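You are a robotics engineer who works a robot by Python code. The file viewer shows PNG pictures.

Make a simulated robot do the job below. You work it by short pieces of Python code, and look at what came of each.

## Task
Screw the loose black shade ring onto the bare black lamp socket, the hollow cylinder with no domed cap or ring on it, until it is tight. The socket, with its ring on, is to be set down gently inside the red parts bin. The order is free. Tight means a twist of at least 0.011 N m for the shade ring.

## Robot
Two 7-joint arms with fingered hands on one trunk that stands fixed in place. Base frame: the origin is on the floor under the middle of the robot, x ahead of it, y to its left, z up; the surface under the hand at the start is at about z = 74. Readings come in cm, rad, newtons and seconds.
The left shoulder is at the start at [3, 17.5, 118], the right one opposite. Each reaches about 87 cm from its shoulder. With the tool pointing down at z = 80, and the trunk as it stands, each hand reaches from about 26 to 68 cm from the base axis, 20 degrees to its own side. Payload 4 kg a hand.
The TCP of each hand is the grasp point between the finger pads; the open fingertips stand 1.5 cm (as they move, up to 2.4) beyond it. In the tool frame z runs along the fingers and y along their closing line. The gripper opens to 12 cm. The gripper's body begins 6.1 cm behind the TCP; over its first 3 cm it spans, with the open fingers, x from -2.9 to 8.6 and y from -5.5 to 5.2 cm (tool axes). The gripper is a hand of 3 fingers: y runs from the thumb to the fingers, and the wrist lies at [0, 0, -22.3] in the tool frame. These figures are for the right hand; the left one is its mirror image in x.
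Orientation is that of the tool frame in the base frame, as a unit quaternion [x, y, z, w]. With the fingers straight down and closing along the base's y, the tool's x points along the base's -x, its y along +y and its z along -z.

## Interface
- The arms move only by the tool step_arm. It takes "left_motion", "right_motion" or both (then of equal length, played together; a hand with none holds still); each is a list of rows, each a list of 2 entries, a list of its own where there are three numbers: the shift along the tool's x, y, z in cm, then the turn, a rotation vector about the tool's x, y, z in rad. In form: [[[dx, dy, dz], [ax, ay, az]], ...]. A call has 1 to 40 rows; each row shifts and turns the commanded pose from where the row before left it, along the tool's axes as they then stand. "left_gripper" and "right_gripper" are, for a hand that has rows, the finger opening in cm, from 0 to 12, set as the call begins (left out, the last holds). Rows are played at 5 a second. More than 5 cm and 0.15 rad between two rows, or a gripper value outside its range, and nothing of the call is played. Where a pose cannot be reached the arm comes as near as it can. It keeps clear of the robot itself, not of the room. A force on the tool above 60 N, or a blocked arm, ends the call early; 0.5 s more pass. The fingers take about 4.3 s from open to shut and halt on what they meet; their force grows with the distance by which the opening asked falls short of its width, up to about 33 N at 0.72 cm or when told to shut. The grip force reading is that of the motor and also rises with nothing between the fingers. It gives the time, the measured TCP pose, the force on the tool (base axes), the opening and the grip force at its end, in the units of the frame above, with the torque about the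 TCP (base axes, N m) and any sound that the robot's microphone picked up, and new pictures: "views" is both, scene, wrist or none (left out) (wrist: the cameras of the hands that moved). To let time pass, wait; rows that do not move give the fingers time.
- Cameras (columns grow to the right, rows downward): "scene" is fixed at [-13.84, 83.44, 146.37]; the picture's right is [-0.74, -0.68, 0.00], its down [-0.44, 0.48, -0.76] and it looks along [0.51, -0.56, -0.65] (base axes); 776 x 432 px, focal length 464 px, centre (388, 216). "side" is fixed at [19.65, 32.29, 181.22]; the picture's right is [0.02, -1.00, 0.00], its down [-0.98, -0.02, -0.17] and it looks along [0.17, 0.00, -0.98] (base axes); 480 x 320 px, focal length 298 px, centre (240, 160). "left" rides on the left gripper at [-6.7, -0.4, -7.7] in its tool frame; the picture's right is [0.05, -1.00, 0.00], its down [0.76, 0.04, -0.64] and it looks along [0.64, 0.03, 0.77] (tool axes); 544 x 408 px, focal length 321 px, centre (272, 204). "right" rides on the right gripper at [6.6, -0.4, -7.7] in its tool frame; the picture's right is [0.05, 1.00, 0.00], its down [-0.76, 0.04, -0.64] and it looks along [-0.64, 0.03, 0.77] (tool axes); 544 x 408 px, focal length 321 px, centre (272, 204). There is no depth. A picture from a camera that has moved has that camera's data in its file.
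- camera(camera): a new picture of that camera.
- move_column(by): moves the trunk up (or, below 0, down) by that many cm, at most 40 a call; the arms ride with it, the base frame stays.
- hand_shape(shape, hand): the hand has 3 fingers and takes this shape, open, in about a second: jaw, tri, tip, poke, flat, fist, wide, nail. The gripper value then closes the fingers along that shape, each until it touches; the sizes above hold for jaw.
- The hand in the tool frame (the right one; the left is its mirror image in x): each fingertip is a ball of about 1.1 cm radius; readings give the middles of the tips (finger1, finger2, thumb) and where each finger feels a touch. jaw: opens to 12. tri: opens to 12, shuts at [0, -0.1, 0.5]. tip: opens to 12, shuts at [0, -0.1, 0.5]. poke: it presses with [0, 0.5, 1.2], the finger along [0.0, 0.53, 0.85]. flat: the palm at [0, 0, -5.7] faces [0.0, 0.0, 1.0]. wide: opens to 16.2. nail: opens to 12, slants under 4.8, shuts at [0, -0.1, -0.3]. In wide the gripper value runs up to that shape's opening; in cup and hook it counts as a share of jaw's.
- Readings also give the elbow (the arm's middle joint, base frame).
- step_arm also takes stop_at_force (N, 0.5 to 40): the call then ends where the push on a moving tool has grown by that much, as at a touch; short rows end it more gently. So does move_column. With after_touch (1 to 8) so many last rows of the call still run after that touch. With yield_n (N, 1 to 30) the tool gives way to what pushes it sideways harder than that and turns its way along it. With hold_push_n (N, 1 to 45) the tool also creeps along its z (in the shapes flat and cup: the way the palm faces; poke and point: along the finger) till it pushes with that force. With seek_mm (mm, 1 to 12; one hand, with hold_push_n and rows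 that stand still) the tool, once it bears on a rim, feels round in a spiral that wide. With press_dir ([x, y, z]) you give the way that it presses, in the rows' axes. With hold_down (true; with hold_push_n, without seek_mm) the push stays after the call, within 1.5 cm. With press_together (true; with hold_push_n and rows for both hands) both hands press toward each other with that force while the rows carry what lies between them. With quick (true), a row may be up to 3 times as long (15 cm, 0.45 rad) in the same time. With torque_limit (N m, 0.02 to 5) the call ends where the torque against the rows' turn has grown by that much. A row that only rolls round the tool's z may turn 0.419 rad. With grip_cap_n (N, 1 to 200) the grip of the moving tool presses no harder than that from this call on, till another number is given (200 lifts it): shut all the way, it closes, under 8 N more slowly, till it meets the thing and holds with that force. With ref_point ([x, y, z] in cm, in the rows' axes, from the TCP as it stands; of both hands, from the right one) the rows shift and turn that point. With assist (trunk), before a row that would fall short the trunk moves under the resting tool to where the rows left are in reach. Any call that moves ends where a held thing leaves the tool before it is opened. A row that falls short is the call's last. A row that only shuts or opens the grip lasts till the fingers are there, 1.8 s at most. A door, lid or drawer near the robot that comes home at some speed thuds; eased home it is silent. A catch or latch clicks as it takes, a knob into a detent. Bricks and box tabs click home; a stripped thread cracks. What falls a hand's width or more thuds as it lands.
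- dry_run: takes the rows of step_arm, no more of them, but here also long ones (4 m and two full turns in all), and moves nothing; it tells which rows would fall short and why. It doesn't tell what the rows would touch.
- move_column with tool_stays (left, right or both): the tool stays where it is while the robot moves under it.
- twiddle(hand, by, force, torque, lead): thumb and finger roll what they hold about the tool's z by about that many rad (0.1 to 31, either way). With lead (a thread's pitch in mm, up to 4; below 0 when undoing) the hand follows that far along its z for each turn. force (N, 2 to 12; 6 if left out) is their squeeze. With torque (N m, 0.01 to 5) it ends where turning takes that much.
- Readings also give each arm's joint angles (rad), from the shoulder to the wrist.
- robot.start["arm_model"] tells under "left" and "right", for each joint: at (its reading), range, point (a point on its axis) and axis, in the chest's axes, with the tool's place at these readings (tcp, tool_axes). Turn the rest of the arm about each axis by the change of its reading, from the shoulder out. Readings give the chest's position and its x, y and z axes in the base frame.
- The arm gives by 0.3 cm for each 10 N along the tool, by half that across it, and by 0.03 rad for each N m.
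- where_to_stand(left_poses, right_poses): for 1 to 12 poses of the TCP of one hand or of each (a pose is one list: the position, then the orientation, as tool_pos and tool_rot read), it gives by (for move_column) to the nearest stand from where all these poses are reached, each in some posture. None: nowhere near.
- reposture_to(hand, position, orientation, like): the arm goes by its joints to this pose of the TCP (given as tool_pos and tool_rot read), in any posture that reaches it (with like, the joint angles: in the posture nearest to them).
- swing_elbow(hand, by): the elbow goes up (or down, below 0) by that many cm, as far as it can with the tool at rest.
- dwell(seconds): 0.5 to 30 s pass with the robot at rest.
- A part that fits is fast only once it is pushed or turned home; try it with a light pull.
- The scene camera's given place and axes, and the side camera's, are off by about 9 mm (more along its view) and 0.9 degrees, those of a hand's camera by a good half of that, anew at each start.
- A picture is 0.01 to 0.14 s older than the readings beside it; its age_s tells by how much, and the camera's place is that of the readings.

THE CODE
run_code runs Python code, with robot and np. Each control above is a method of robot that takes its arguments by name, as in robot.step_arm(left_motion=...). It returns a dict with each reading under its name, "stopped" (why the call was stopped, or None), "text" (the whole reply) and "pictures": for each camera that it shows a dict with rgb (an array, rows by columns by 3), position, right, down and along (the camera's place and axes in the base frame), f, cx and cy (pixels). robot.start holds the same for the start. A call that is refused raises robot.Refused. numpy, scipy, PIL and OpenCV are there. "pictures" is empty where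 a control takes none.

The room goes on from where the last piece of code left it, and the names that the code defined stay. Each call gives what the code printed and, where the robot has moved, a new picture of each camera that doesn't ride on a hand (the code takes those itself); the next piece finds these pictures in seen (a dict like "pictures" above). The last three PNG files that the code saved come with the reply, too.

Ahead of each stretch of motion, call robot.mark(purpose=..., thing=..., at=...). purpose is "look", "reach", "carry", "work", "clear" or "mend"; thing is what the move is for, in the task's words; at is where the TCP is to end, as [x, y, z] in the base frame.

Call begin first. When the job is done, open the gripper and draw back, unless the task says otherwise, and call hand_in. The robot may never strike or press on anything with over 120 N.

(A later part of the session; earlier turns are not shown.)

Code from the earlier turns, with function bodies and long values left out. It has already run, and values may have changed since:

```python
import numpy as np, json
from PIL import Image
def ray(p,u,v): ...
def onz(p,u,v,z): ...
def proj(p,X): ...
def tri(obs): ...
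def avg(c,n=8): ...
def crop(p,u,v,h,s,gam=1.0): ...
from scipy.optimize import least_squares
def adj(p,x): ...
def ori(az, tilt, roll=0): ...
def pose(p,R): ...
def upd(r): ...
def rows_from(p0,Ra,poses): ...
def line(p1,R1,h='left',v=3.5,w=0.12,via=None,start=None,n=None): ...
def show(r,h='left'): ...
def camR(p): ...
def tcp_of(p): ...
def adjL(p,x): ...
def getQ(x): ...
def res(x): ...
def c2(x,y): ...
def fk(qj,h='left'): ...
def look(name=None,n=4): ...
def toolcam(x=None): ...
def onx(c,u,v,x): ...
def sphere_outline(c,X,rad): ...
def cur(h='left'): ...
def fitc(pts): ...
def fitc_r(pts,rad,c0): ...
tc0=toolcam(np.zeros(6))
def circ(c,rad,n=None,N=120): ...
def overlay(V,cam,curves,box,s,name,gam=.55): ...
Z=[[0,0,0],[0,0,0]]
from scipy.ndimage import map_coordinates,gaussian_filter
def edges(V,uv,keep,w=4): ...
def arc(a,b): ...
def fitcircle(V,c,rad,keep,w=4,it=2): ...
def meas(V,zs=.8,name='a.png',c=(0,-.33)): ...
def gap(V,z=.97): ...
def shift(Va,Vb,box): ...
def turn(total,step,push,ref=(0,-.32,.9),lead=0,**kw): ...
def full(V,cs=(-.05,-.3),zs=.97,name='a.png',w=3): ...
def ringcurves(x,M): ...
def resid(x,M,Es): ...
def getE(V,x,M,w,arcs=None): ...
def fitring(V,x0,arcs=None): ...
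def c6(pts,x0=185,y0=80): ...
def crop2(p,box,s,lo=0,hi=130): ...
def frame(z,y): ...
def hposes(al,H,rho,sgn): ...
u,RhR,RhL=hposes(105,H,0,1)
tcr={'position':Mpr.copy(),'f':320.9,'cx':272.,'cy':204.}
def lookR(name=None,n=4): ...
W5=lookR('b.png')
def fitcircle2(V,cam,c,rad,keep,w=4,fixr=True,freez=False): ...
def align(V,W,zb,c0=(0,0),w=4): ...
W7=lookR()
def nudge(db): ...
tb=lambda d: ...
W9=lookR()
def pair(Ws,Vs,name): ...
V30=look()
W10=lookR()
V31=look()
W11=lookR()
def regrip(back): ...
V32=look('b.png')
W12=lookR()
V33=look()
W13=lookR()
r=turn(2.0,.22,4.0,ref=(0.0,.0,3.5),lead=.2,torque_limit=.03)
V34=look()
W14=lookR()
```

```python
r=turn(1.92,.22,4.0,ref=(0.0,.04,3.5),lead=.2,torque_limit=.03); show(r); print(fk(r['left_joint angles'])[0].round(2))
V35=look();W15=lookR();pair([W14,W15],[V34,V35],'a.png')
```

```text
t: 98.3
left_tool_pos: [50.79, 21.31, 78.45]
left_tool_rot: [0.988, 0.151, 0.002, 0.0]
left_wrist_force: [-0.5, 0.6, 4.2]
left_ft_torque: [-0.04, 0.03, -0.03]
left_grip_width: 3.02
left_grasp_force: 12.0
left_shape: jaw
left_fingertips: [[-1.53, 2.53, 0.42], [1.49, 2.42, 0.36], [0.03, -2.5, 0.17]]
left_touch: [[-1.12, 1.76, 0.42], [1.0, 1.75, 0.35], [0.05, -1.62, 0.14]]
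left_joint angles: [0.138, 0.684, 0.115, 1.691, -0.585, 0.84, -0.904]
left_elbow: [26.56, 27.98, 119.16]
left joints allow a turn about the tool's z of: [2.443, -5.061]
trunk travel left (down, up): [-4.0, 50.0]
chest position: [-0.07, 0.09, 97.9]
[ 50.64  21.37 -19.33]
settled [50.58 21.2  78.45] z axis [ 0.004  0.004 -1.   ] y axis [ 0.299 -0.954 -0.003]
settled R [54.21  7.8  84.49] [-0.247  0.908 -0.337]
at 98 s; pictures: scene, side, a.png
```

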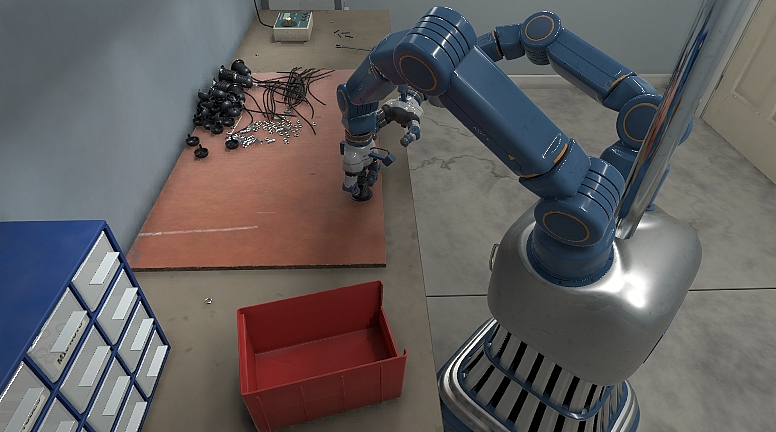

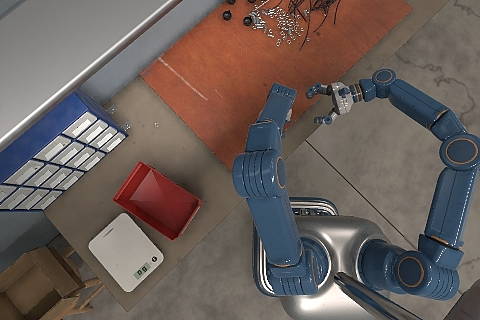

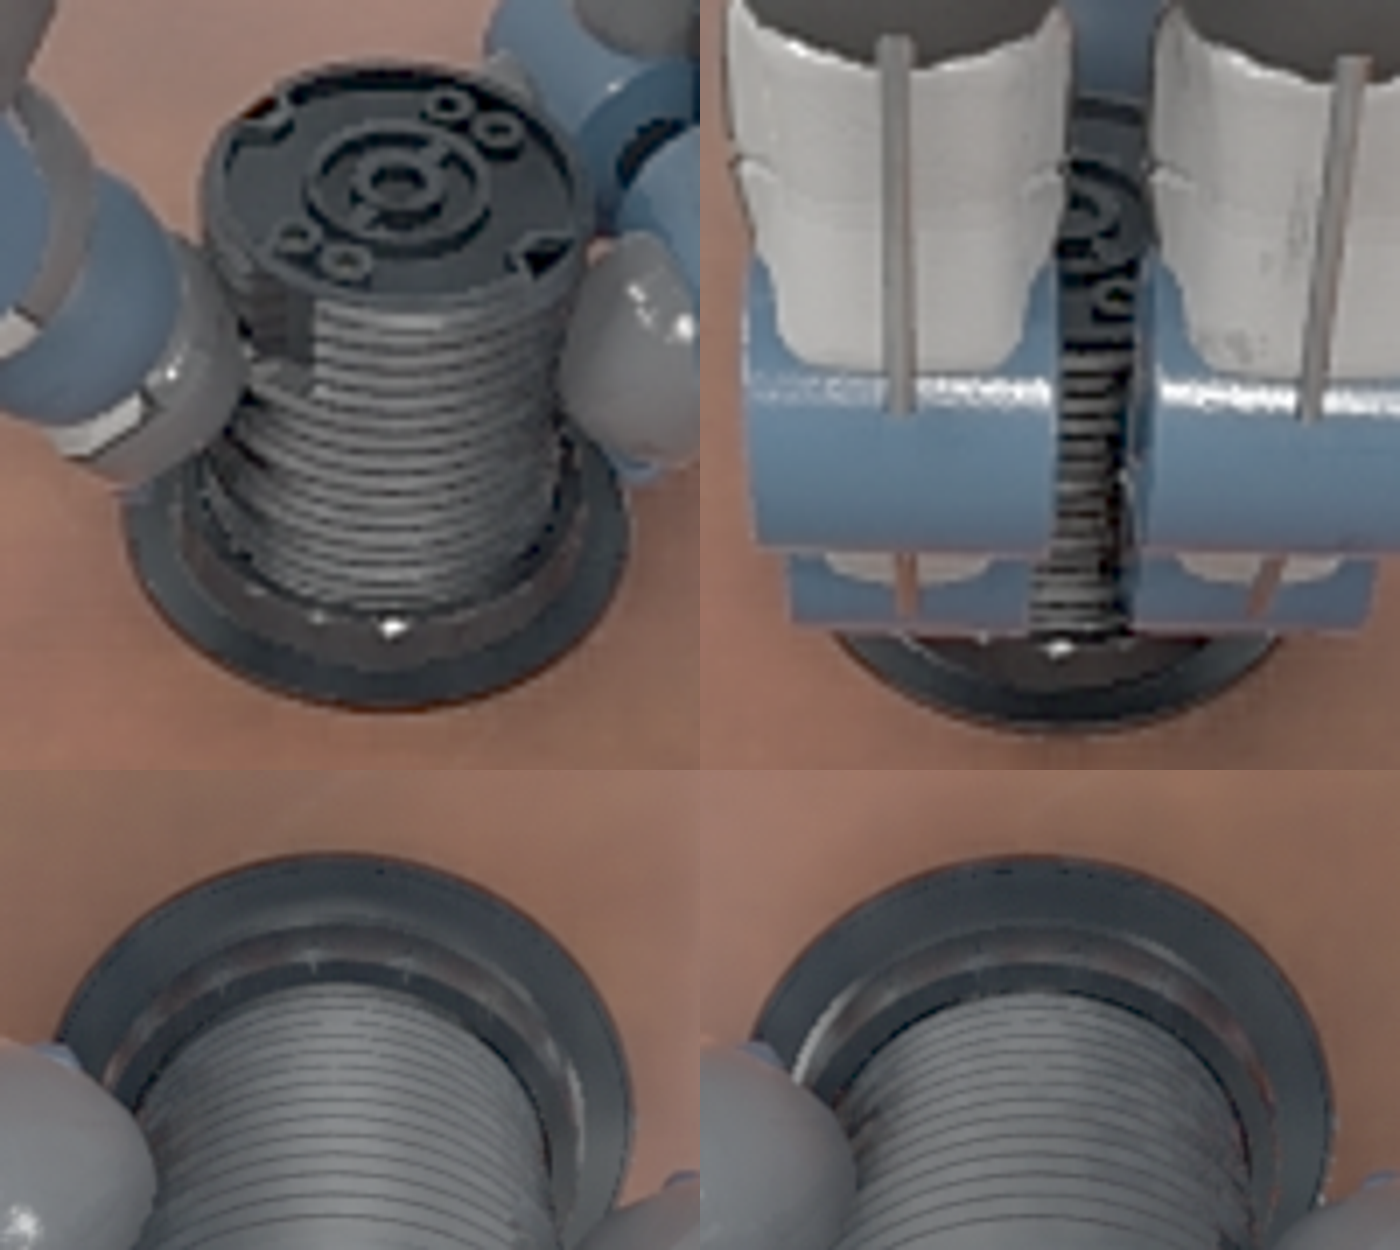

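```python
r=turn(1.92,.22,4.0,ref=(0.0,.04,3.5),lead=.2,torque_limit=.03); show(r); print(fk(r['left_joint angles'])[0].round(2))
V36=look();W16=lookR();pair([W14,W16],[V35,V36],'a.png')
```

```text
t: 100.7
left_tool_pos: [50.69, 21.23, 78.39]
left_tool_rot: [-0.692, 0.722, -0.002, 0.001]
left_wrist_force: [-0.5, 0.4, 3.8]
left_ft_torque: [-0.01, 0.08, 0.03]
left_grip_width: 3.01
left_grasp_force: 12.0
left_shape: jaw
left_fingertips: [[-1.48, 2.49, 0.49], [1.49, 2.42, 0.36], [0.05, -2.51, 0.3]]
left_touch: [[-1.03, 1.8, 0.42], [1.17, 1.74, 0.39], [0.02, -1.61, 0.18]]
left_joint angles: [0.405, 0.742, 0.496, 1.693, -0.864, 0.969, -2.632]
left_elbow: [26.57, 32.86, 116.19]
left joints allow a turn about the tool's z of: [0.524, -6.283]
trunk travel left (down, up): [-4.0, 50.0]
chest position: [-0.07, 0.08, 97.9]
[ 50.6   21.21 -19.44]
settled [50.71 21.19 78.44] z axis [ 0.007 -0.003 -1.   ] y axis [-0.999  0.043 -0.008]
settled R [54.21  7.8  84.49] [-0.247  0.908 -0.337]
at 101 s; pictures: scene, side, a.png
```

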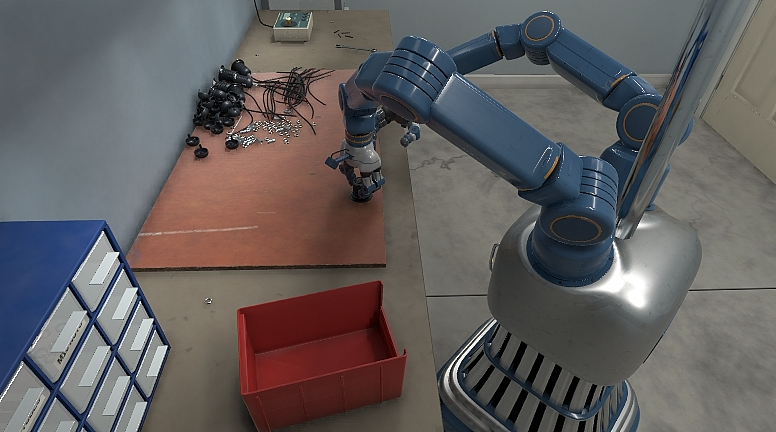

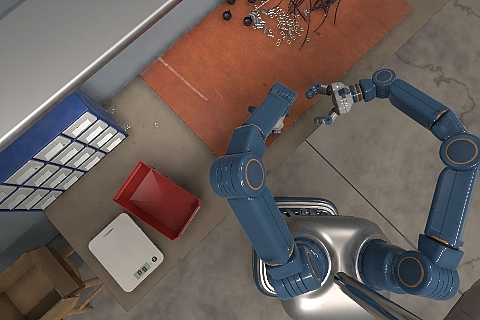

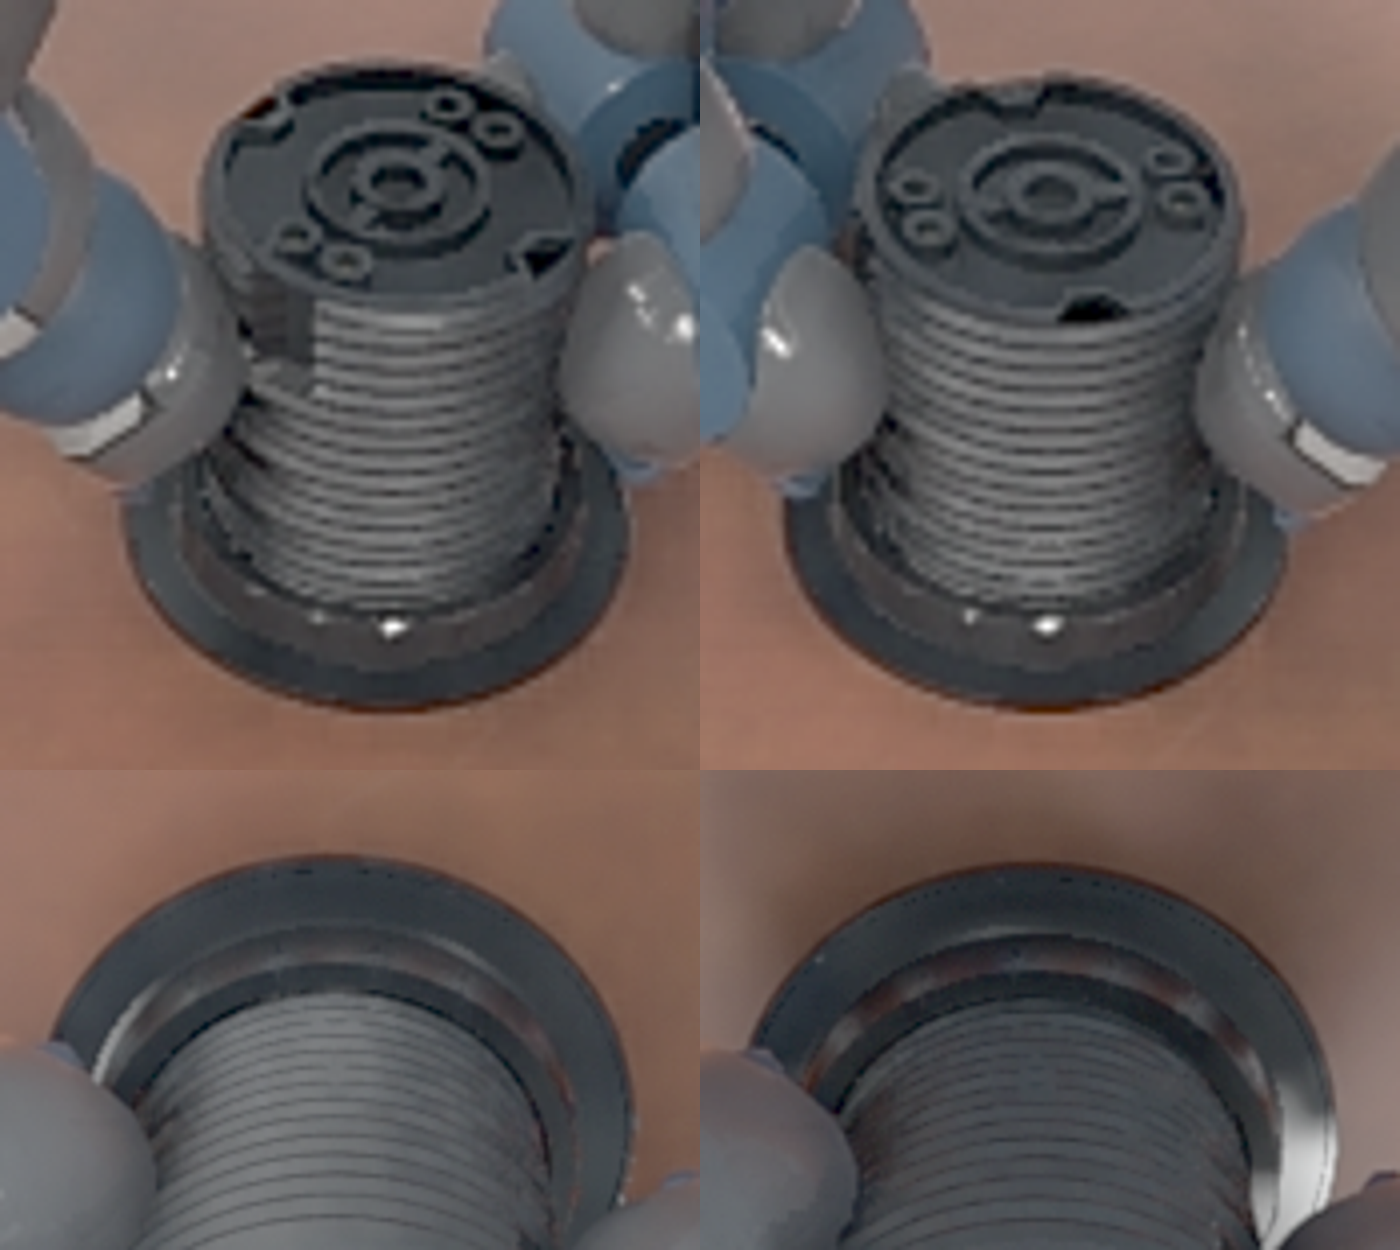

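```python
r=regrip(5.84)
r=upd(robot.step_arm(left_motion=[Z],left_gripper=0,grip_cap_n=12)); print(r['left_grasp_force'],r.get('left_touch'),r['left_wrist_force'])
r=upd(robot.step_arm(left_motion=[Z,Z],hold_push_n=4)); print(r['left_wrist_force'],r['left_ft_torque'],fk(r['left_joint angles'])[0].round(2))
V37=look();W17=lookR()
r=turn(2.27,.22,4.0,ref=(0.0,.04,3.3),lead=.2,torque_limit=.03); show(r); print(fk(r['left_joint angles'])[0].round(2))
V38=look();W18=lookR();pair([W17,W18],[V37,V38],'a.png')
```

```text
open 4.73 None 102.0
back None [50.68, 21.14, 78.31] None
12.1 [[-0.99, 1.86, 0.46], [1.15, 1.7, 0.47], [0.02, -1.6, 0.33]] [-0.1, 0.6, 0.7]
[-0.4, 0.6, 4.8] [0.04, 0.06, -0.04] [ 50.66  21.24 -19.65]
settled [50.51 21.32 78.12] z axis [-0.002  0.001 -1.   ] y axis [-0.882  0.471  0.002]
settled R [54.2   7.8  84.49] [-0.247  0.908 -0.337]
t: 111.5
left_tool_pos: [50.72, 21.42, 78.29]
left_tool_rot: [0.558, 0.83, 0.002, 0.002]
left_wrist_force: [-0.1, 0.0, 1.3]
left_ft_torque: [0.01, -0.01, 0.04]
left_grip_width: 3.0
left_grasp_force: 12.1
left_shape: jaw
left_fingertips: [[-1.47, 2.47, 0.45], [1.6, 2.42, 0.42], [0.01, -2.62, 0.23]]
left_touch: [[-1.02, 1.86, 0.47], [1.1, 1.67, 0.37], [-0.01, -1.68, 0.26]]
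left_joint angles: [-0.162, 0.707, -0.304, 1.698, -0.23, 0.745, 0.487]
left_elbow: [27.57, 22.73, 120.47]
left joints allow a turn about the tool's z of: [4.014, -3.491]
trunk travel left (down, up): [-4.0, 50.0]
chest position: [-0.05, 0.09, 97.9]
stopped in row 12 (left hand): the torque grew by the amount asked; the commanded pose is now the measured one
[ 50.54  21.33 -19.72]
settled [50.38 21.33 78.2 ] z axis [ 0.001  0.002 -1.   ] y axis [0.926 0.378 0.002]
settled R [54.22  7.81 84.48] [-0.247  0.908 -0.337]
at 112 s; pictures: scene, side, a.png
```

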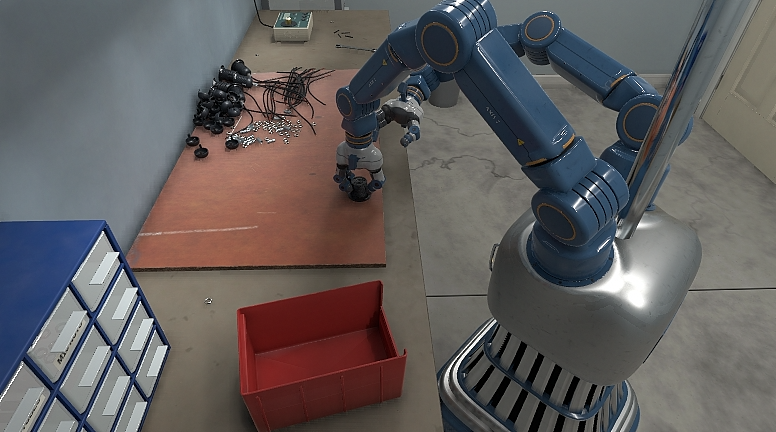

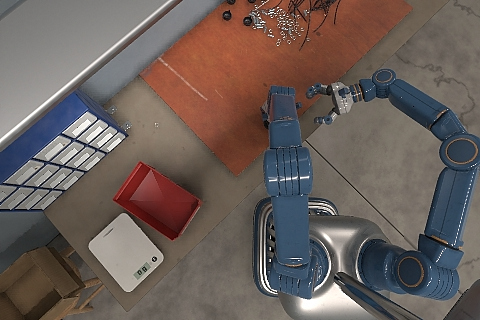

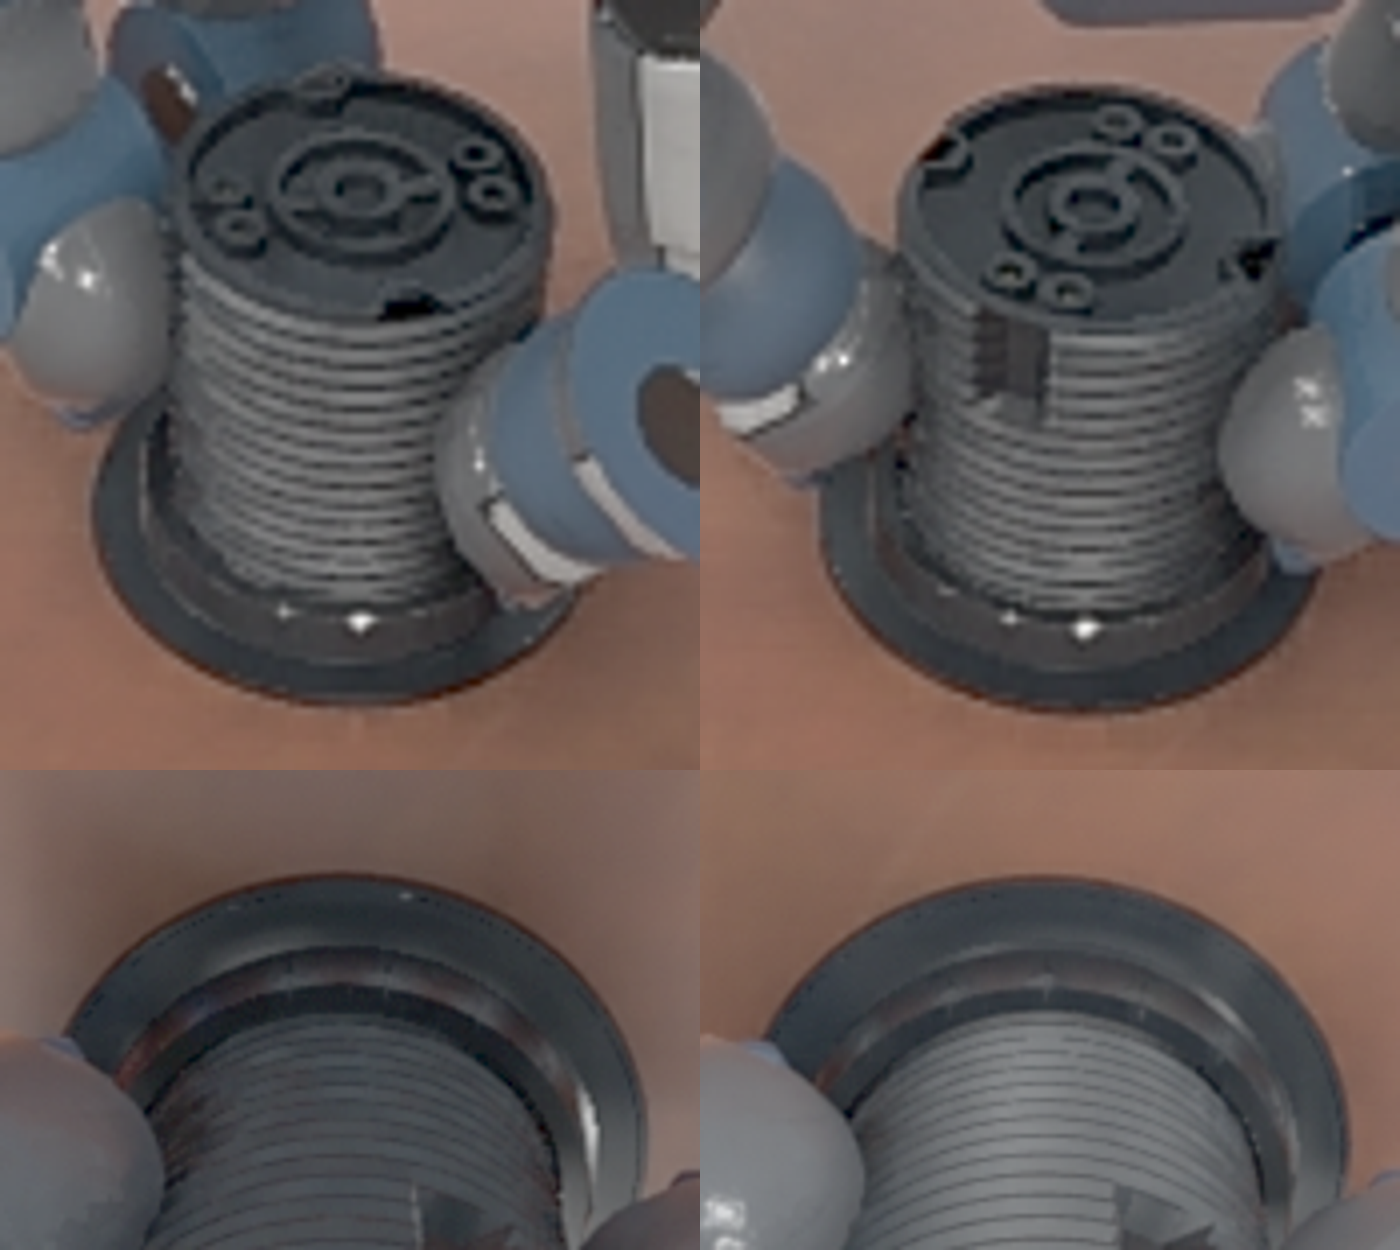

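```python
rows=[Z,Z]+[[[0,0,0],[0,0,.0655]]]*8
r=upd(robot.step_arm(left_motion=rows,hold_push_n=4,ref_point=[0,.04,3.3],torque_limit=.05)); show(r); print(fk(r['left_joint angles'])[0].round(2))
V39=look();W19=lookR();pair([W18,W19],[V38,V39],'a.png')
```

```text
t: 113.9
left_tool_pos: [50.72, 21.45, 78.24]
left_tool_rot: [0.753, 0.658, 0.003, 0.002]
left_wrist_force: [-0.2, -0.6, 4.3]
left_ft_torque: [0.03, 0.0, -0.01]
left_grip_width: 3.04
left_grasp_force: 12.1
left_shape: jaw
left_fingertips: [[-1.64, 2.53, 0.38], [1.53, 2.37, 0.38], [0.01, -2.62, 0.23]]
left_touch: [[-1.08, 1.81, 0.42], [1.13, 1.68, 0.39], [-0.08, -1.66, 0.36]]
left_joint angles: [-0.068, 0.691, -0.175, 1.7, -0.347, 0.757, 0.052]
left_elbow: [27.13, 24.63, 120.24]
left joints allow a turn about the tool's z of: [3.491, -4.014]
trunk travel left (down, up): [-4.0, 50.0]
chest position: [-0.07, 0.08, 97.9]
[ 50.6   21.33 -19.72]
settled [50.47 21.47 77.92] z axis [ 0.003  0.001 -1.   ] y axis [ 0.991 -0.132  0.003]
settled R [54.21  7.8  84.49] [-0.247  0.908 -0.337]
at 114 s; pictures: scene, side, a.png
```

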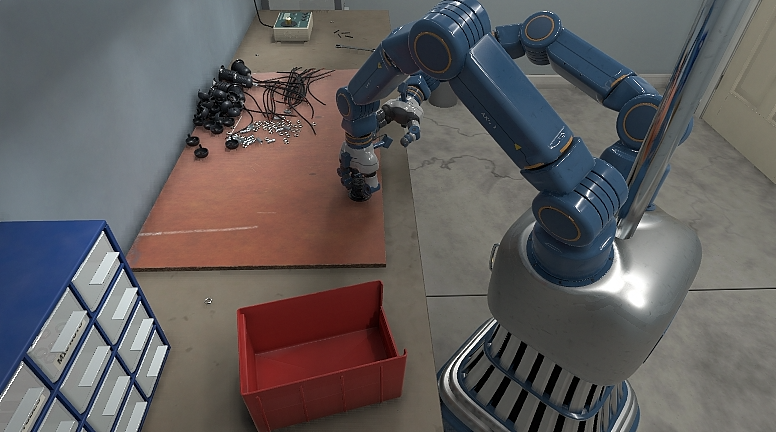

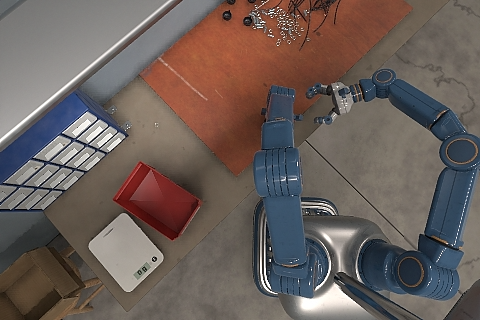

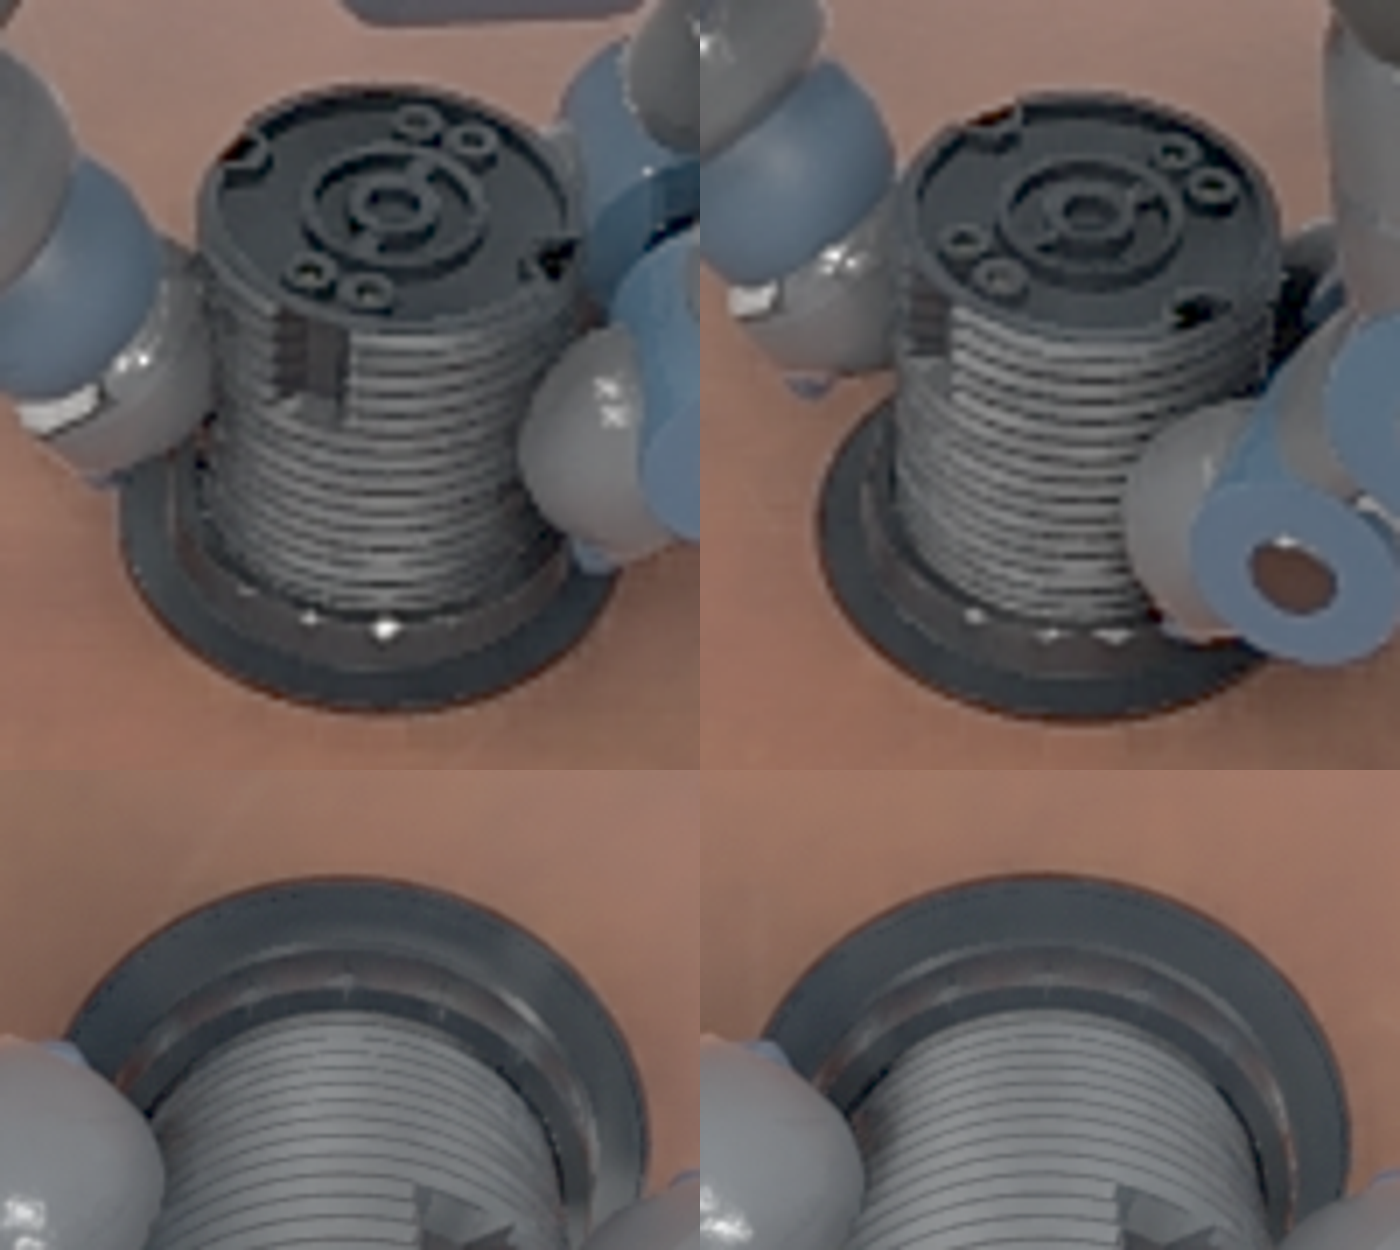

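```python
def zoom(W,box,s=12): return np.array(Image.fromarray((255*(W['rgb']/255.)**.55).astype(np.uint8)).crop(box).resize(((box[2]-box[0])*s,(box[3]-box[1])*s),Image.BICUBIC))
def heights(W,uvtop,vm=None):
    e=onz(W,266,115.5,75.2)
    f=fitcircle2(W,W,e,2.82,arc(190,320),w=4);k=2.82/2.896
    zt=least_squares(lambda z:proj(W,[*f[0][:2],z[0]])[1]-uvtop[1],[79.5]).x[0]
    return f[0].round(3),round((zt-75.2)/k,3),(proj(W,[*f[0][:2],zt])[0]-uvtop[0]).round(2)
def topcentre(W,uv):
    c=onz(W,*uv,79.4);best=None
    g=(W['rgb']/255.).mean(2)**.6
    for dx in np.arange(-.12,.121,.01):
        for dy in np.arange(-.12,.121,.01):
            pr=[]
            for rr in np.arange(.1,1.05,.04):
                q=proj(W,circ(c+[dx,dy,0],rr,N=48))-.5;pr.append(map_coordinates(g,[q[:,1],q[:,0]],order=1).mean())
            s=np.sum(np.diff(pr)**2)
            if best is None or s>best[0]: best=(s,dx,dy)
    return proj(W,c+[best[1],best[2],0])
for nm,W,(a,b) in [('W9',W9,(368,150)),('W11',W11,(346,180)),('W12',W12,(356,173)),('W14',W14,(396,182)),('W16',W16,(348,195)),('W17',W17,(360,192)),('W18',W18,(392,206)),('W19',W19,(387,213))]:
    uv=(215+a/7,40+b/7);print(nm,heights(W,uv),heights(W,topcentre(W,uv)))
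# socket length from the free-hanging pictures
for nm,W,top,mo,hm in [('W5',W5,(492,230),800,2.05),('W7',W7,(488,377),911,.95)]:
    k=2.82/2.896;uv=(205+top[0]/8,10+top[1]/8)
    for Rm in (1.9,1.95):
        def rs(x): 
            return np.r_[proj(W,[x[0],x[1],75.2+(hm+x[2])*k])-uv,proj(W,circ([x[0],x[1],75.2+hm*k],Rm*k))[:,1].max()-(10+mo/8)]
        print(nm,Rm,least_squares(rs,[50.2,20.9,4.2]).x.round(3))
Image.fromarray(np.hstack([zoom(W7,(230,35,300,145),10),zoom(W19,(235,35,305,145),10)])).save('a.png')
```

```text
W9 (array([50.317, 20.954, 75.2  ]), np.float64(4.638), np.float64(-0.34)) (array([50.317, 20.954, 75.2  ]), np.float64(4.707), np.float64(-0.6))
W11 (array([50.256, 20.681, 75.2  ]), np.float64(4.48), np.float64(0.65)) (array([50.256, 20.681, 75.2  ]), np.float64(4.501), np.float64(-0.25))
W12 (array([50.297, 20.806, 75.2  ]), np.float64(4.457), np.float64(0.09)) (array([50.297, 20.806, 75.2  ]), np.float64(4.495), np.float64(-0.27))
W14 (array([50.647, 20.918, 75.2  ]), np.float64(4.391), np.float64(0.12)) (array([50.647, 20.918, 75.2  ]), np.float64(4.412), np.float64(-0.32))
W16 (array([50.212, 20.793, 75.2  ]), np.float64(4.232), np.float64(0.23)) (array([50.212, 20.793, 75.2  ]), np.float64(4.265), np.float64(-0.09))
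W17 (array([50.276, 20.876, 75.2  ]), np.float64(4.225), np.float64(-0.09)) (array([50.276, 20.876, 75.2  ]), np.float64(4.262), np.float64(-0.15))
W18 (array([50.615, 20.875, 75.2  ]), np.float64(4.148), np.float64(-0.21)) (array([50.615, 20.875, 75.2  ]), np.float64(4.183), np.float64(-0.39))
W19 (array([50.612, 20.751, 75.2  ]), np.float64(4.167), np.float64(0.21)) (array([50.612, 20.751, 75.2  ]), np.float64(4.173), np.float64(-0.29))
W5 1.9 [50.219 20.981  4.16 ]
W5 1.95 [50.206 21.028  4.129]
W7 1.9 [50.299 20.715  4.156]
W7 1.95 [50.286 20.762  4.121]
at 114 s; pictures: a.png
```

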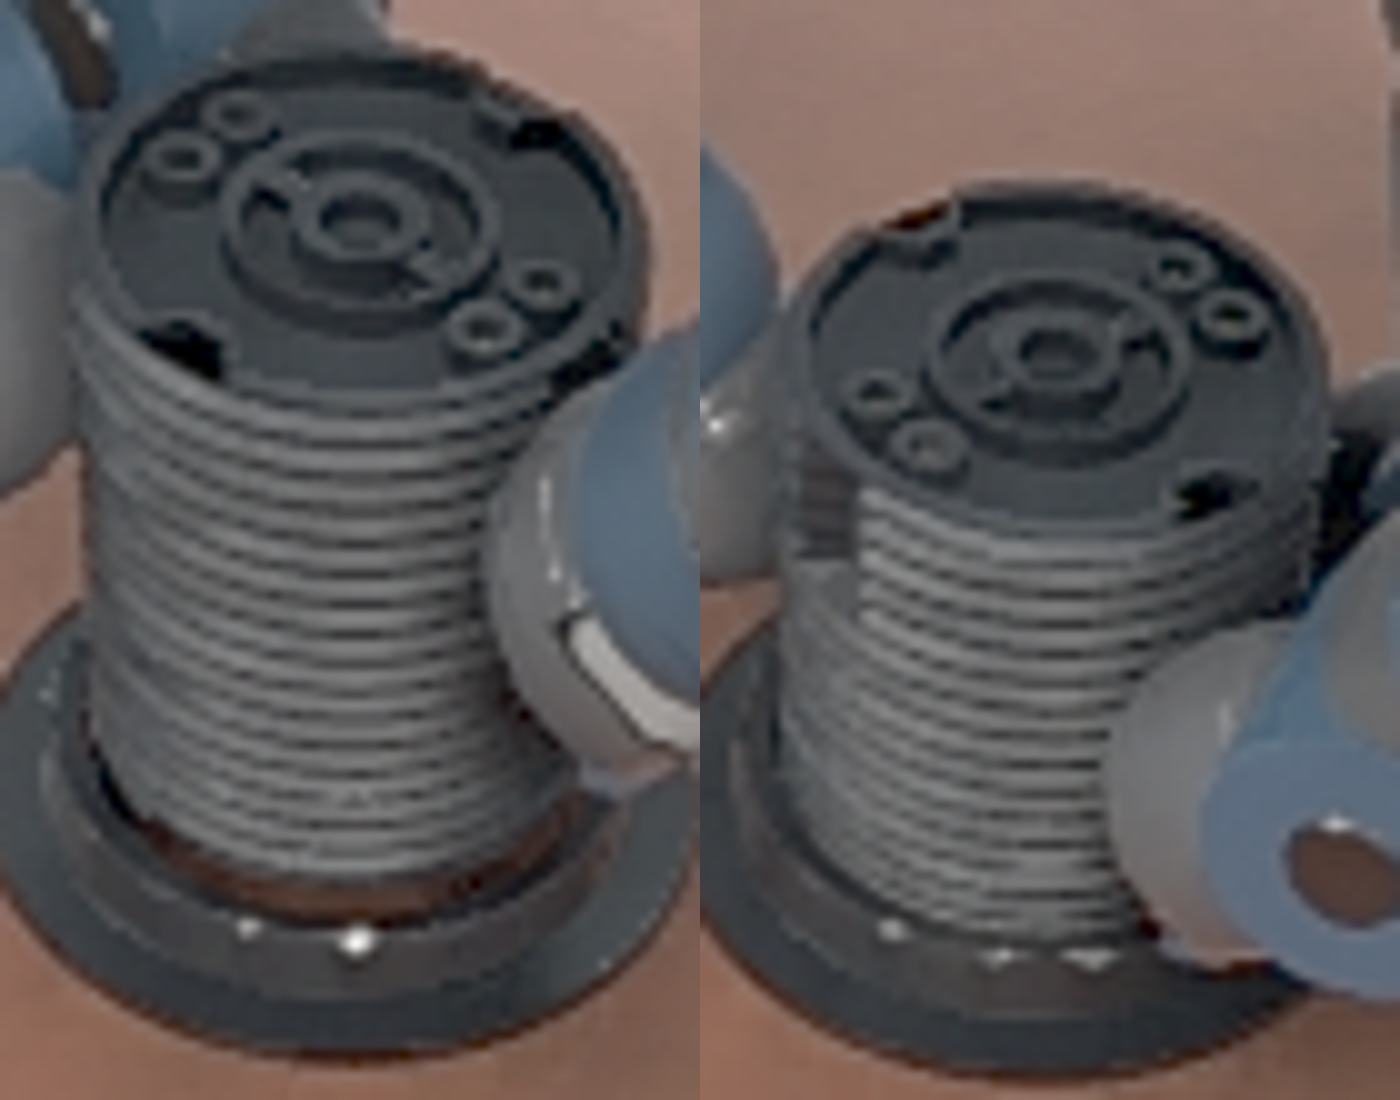

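```python
pL,RL=cur();pR,RR=cur('right')
H2=np.array([47,22,93.])
Lr=[[[0,0,-.5],[0,0,0]],[[0,0,-1.],[0,0,0]]]+line(H2+3.35*u,RhL,start=(pL+[0,0,1.4],RL),via=[pL+[0,0,8]],w=.125)
Rr_=[Z]*6+line(H2-2.4*u,RhR,start=(pR,RR),via=[H2-11*u],w=.135)
n=max(len(Lr),len(Rr_));Lr+=[Z]*(n-len(Lr));Rr_+=[Z]*(n-len(Rr_));print(n)
t=robot.dry_run(left_motion=Lr+[Z,Z],right_motion=Rr_+[[[0,0,2.4],[0,0,0]],[[0,0,0],[0,0,3]]])['text'];print(t)
if t.startswith('every row'):
    robot.mark(purpose='reach',thing='rim of the shade ring, to hold it for tightening',at=H2.tolist())
    r=upd(robot.step_arm(left_motion=Lr,right_motion=Rr_)); print(r['text'])
    V40=look('a.png');W20=lookR('b.png')
```

```text
19
every row is in reach
left fingertips at the last pose, as now bent (base frame): [[49.1, 25.5, 93.8], [48.2, 25.2, 90.8], [43.9, 24.2, 93.6]]
right fingertips at the last pose, as now bent (base frame): [[48.9, 23.0, 88.8], [46.0, 22.2, 88.4], [46.2, 22.0, 97.7]]
t: 118.0
left_tool_pos: [46.29, 25.13, 93.08]
left_tool_rot: [0.354, 0.613, -0.502, 0.497]
left_wrist_force: [0.3, 0.4, -0.9]
left_ft_torque: [0.01, -0.01, -0.03]
left_grip_width: 3.0
left_grasp_force: 12.4
left_shape: jaw
left_fingertips: [[-1.64, 2.53, 0.38], [1.53, 2.37, 0.38], [0.01, -2.62, 0.23]]
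left_touch: [[-0.99, 1.77, 0.51], [1.05, 1.63, 0.37], [0.01, -1.71, 0.31]]
left_joint angles: [0.901, 0.677, 0.335, 1.688, 0.927, 1.457, -0.579]
left_elbow: [18.63, 42.16, 114.12]
right_tool_pos: [47.59, 19.62, 93.13]
right_tool_rot: [-0.093, 0.701, 0.701, -0.095]
right_wrist_force: [-0.2, 0.2, 0.8]
right_ft_torque: [-0.01, 0.0, 0.0]
right_grip_width: 6.95
right_grasp_force: 0.0
right_shape: jaw
right_fingertips: [[1.54, 4.48, 0.46], [-1.59, 4.44, 0.46], [-0.07, -4.71, 0.28]]
right_joint angles: [0.351, 1.424, 1.077, 1.436, 0.204, 0.796, -1.796]
right_elbow: [35.07, -26.39, 98.01]
left joints allow a turn about the tool's z of: [3.84, -3.665]
right joints allow a turn about the tool's z of: [5.411, -1.92]
trunk travel left (down, up): [-4.0, 50.0]
chest position: [-0.05, 0.1, 97.9]
chest axes: [[1.0, 0.0, -0.0004], [0.0, 1.0, -0.0001], [0.0004, 0.0001, 1.0]]
settled [46.21 25.23 92.81] z axis [ 0.251 -0.968 -0.003] y axis [ 0.934  0.243 -0.263]
settled R [47.58 19.5  93.05] [-0.261  0.965 -0.002]
at 118 s; pictures: scene, side, a.png, b.png
```

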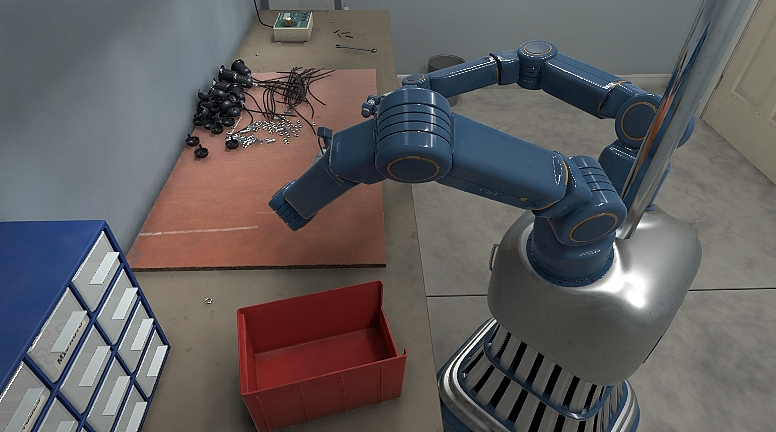

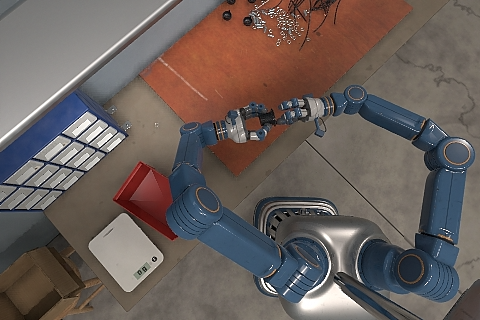

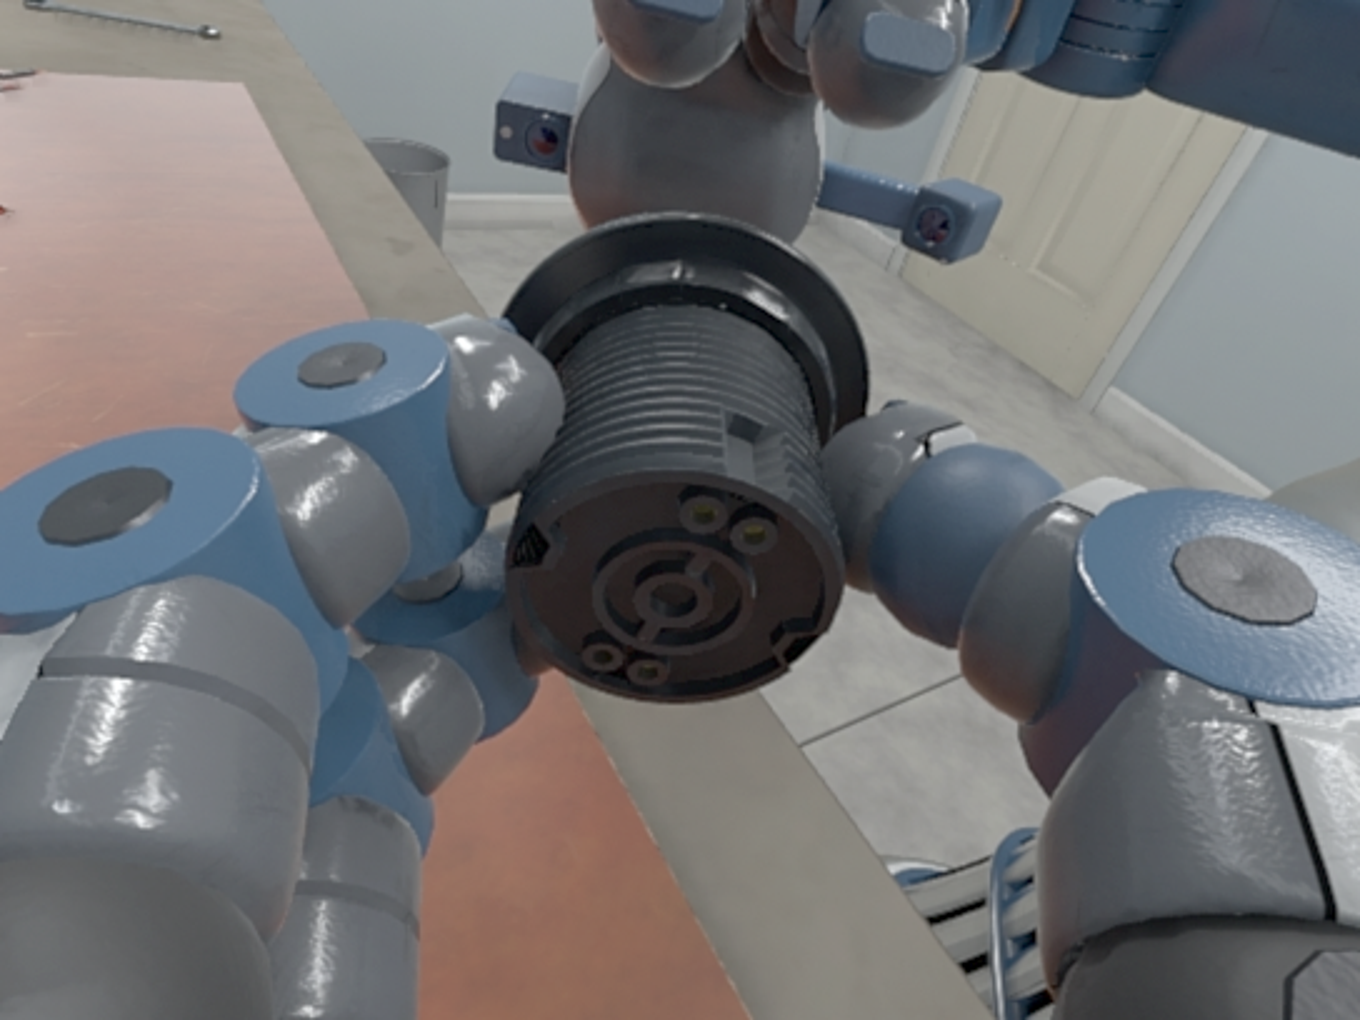

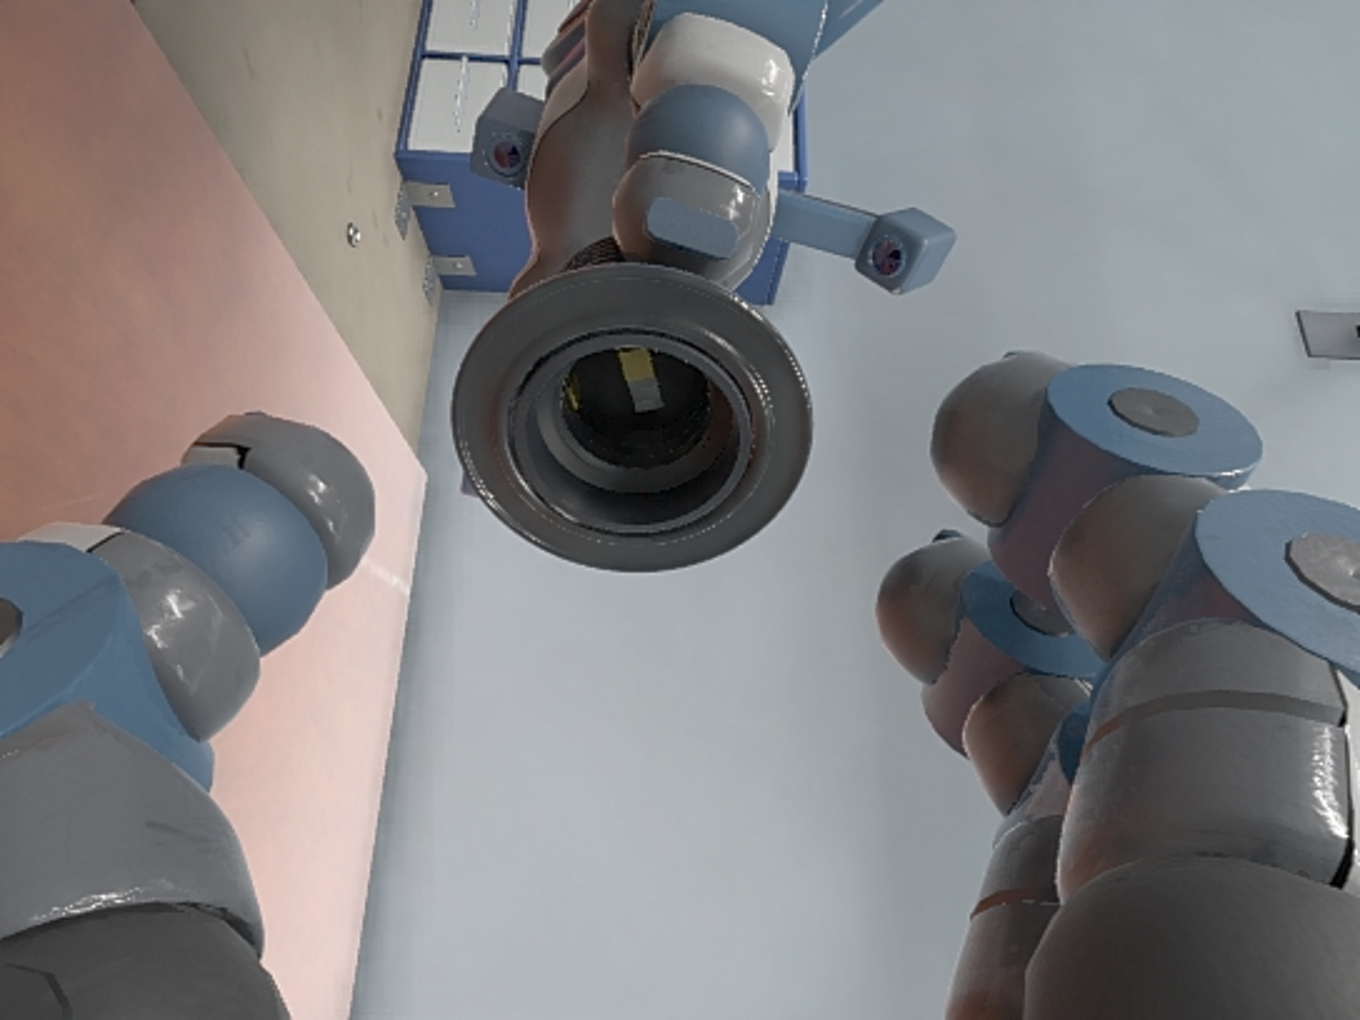

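```python
e=np.array([(518,548),(535,500),(590,459),(665,446),(745,461),(800,505),(817,555),(797,608),(740,647),(665,660),(590,644),(537,603)])/2.5
for z in (-.45,-.25,0): print('cal',z,fitc([onz(tcr,a,b,z) for a,b in e]))
e=np.array([(452,412),(472,342),(540,284),(635,263),(730,286),(793,348),(814,420),(790,495),(722,553),(632,573),(540,550),(475,488)])/2.5
for z in (2.6,2.8,3.0,3.2): print(z,fitc([onz(tcr,a,b,z) for a,b in e]))
pL,RL=cur();pR,RR=cur('right')
print(RR.inv().apply(pL+RL.apply([0,.02,2.85])-pR))
```

```text
cal -0.45 (array([-0.4220268 , -0.14629683]), np.float64(1.8370278357556968))
cal -0.25 (array([-0.61465208, -0.13993789]), np.float64(1.8880400244804012))
cal 0 (array([-0.85543369, -0.13198921]), np.float64(1.9518052603862817))
2.6 (array([-0.69659797, -0.69388503]), np.float64(2.824423768785966))
2.8 (array([-0.83727468, -0.70010008]), np.float64(2.8795220623382196))
3.0 (array([-0.97795139, -0.70631512]), np.float64(2.9346203558904724))
3.2 (array([-1.11862809, -0.71253016]), np.float64(2.9897186494427217))
[-0.16104428 -0.19501917  2.86439424]
at 118 s; pictures: none, as the robot has not moved
```

```python
rows=[[[-.08,-.1,.5],[0,0,0]],[[-.1,-.12,.9],[0,0,0]],[[-.07,-.08,.75],[0,0,0]],[[0,0,.3],[0,0,0]]]
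r=upd(robot.step_arm(right_motion=rows)); print(r['stopped'],r.get('right_touch'))
W21=lookR('b.png')
print(fitcircle2(W21,tcr,[-.55,-.38,.4],2.896,arc(-50,50)|arc(135,230),w=10,freez=True))
```

```text
None None
settled R [47.18 22.22 92.81] [-0.26   0.966 -0.   ]
(array([-0.476, -0.34 ,  0.13 ]), 2.896, 0.0163)
at 119 s; pictures: scene, side, b.png
```

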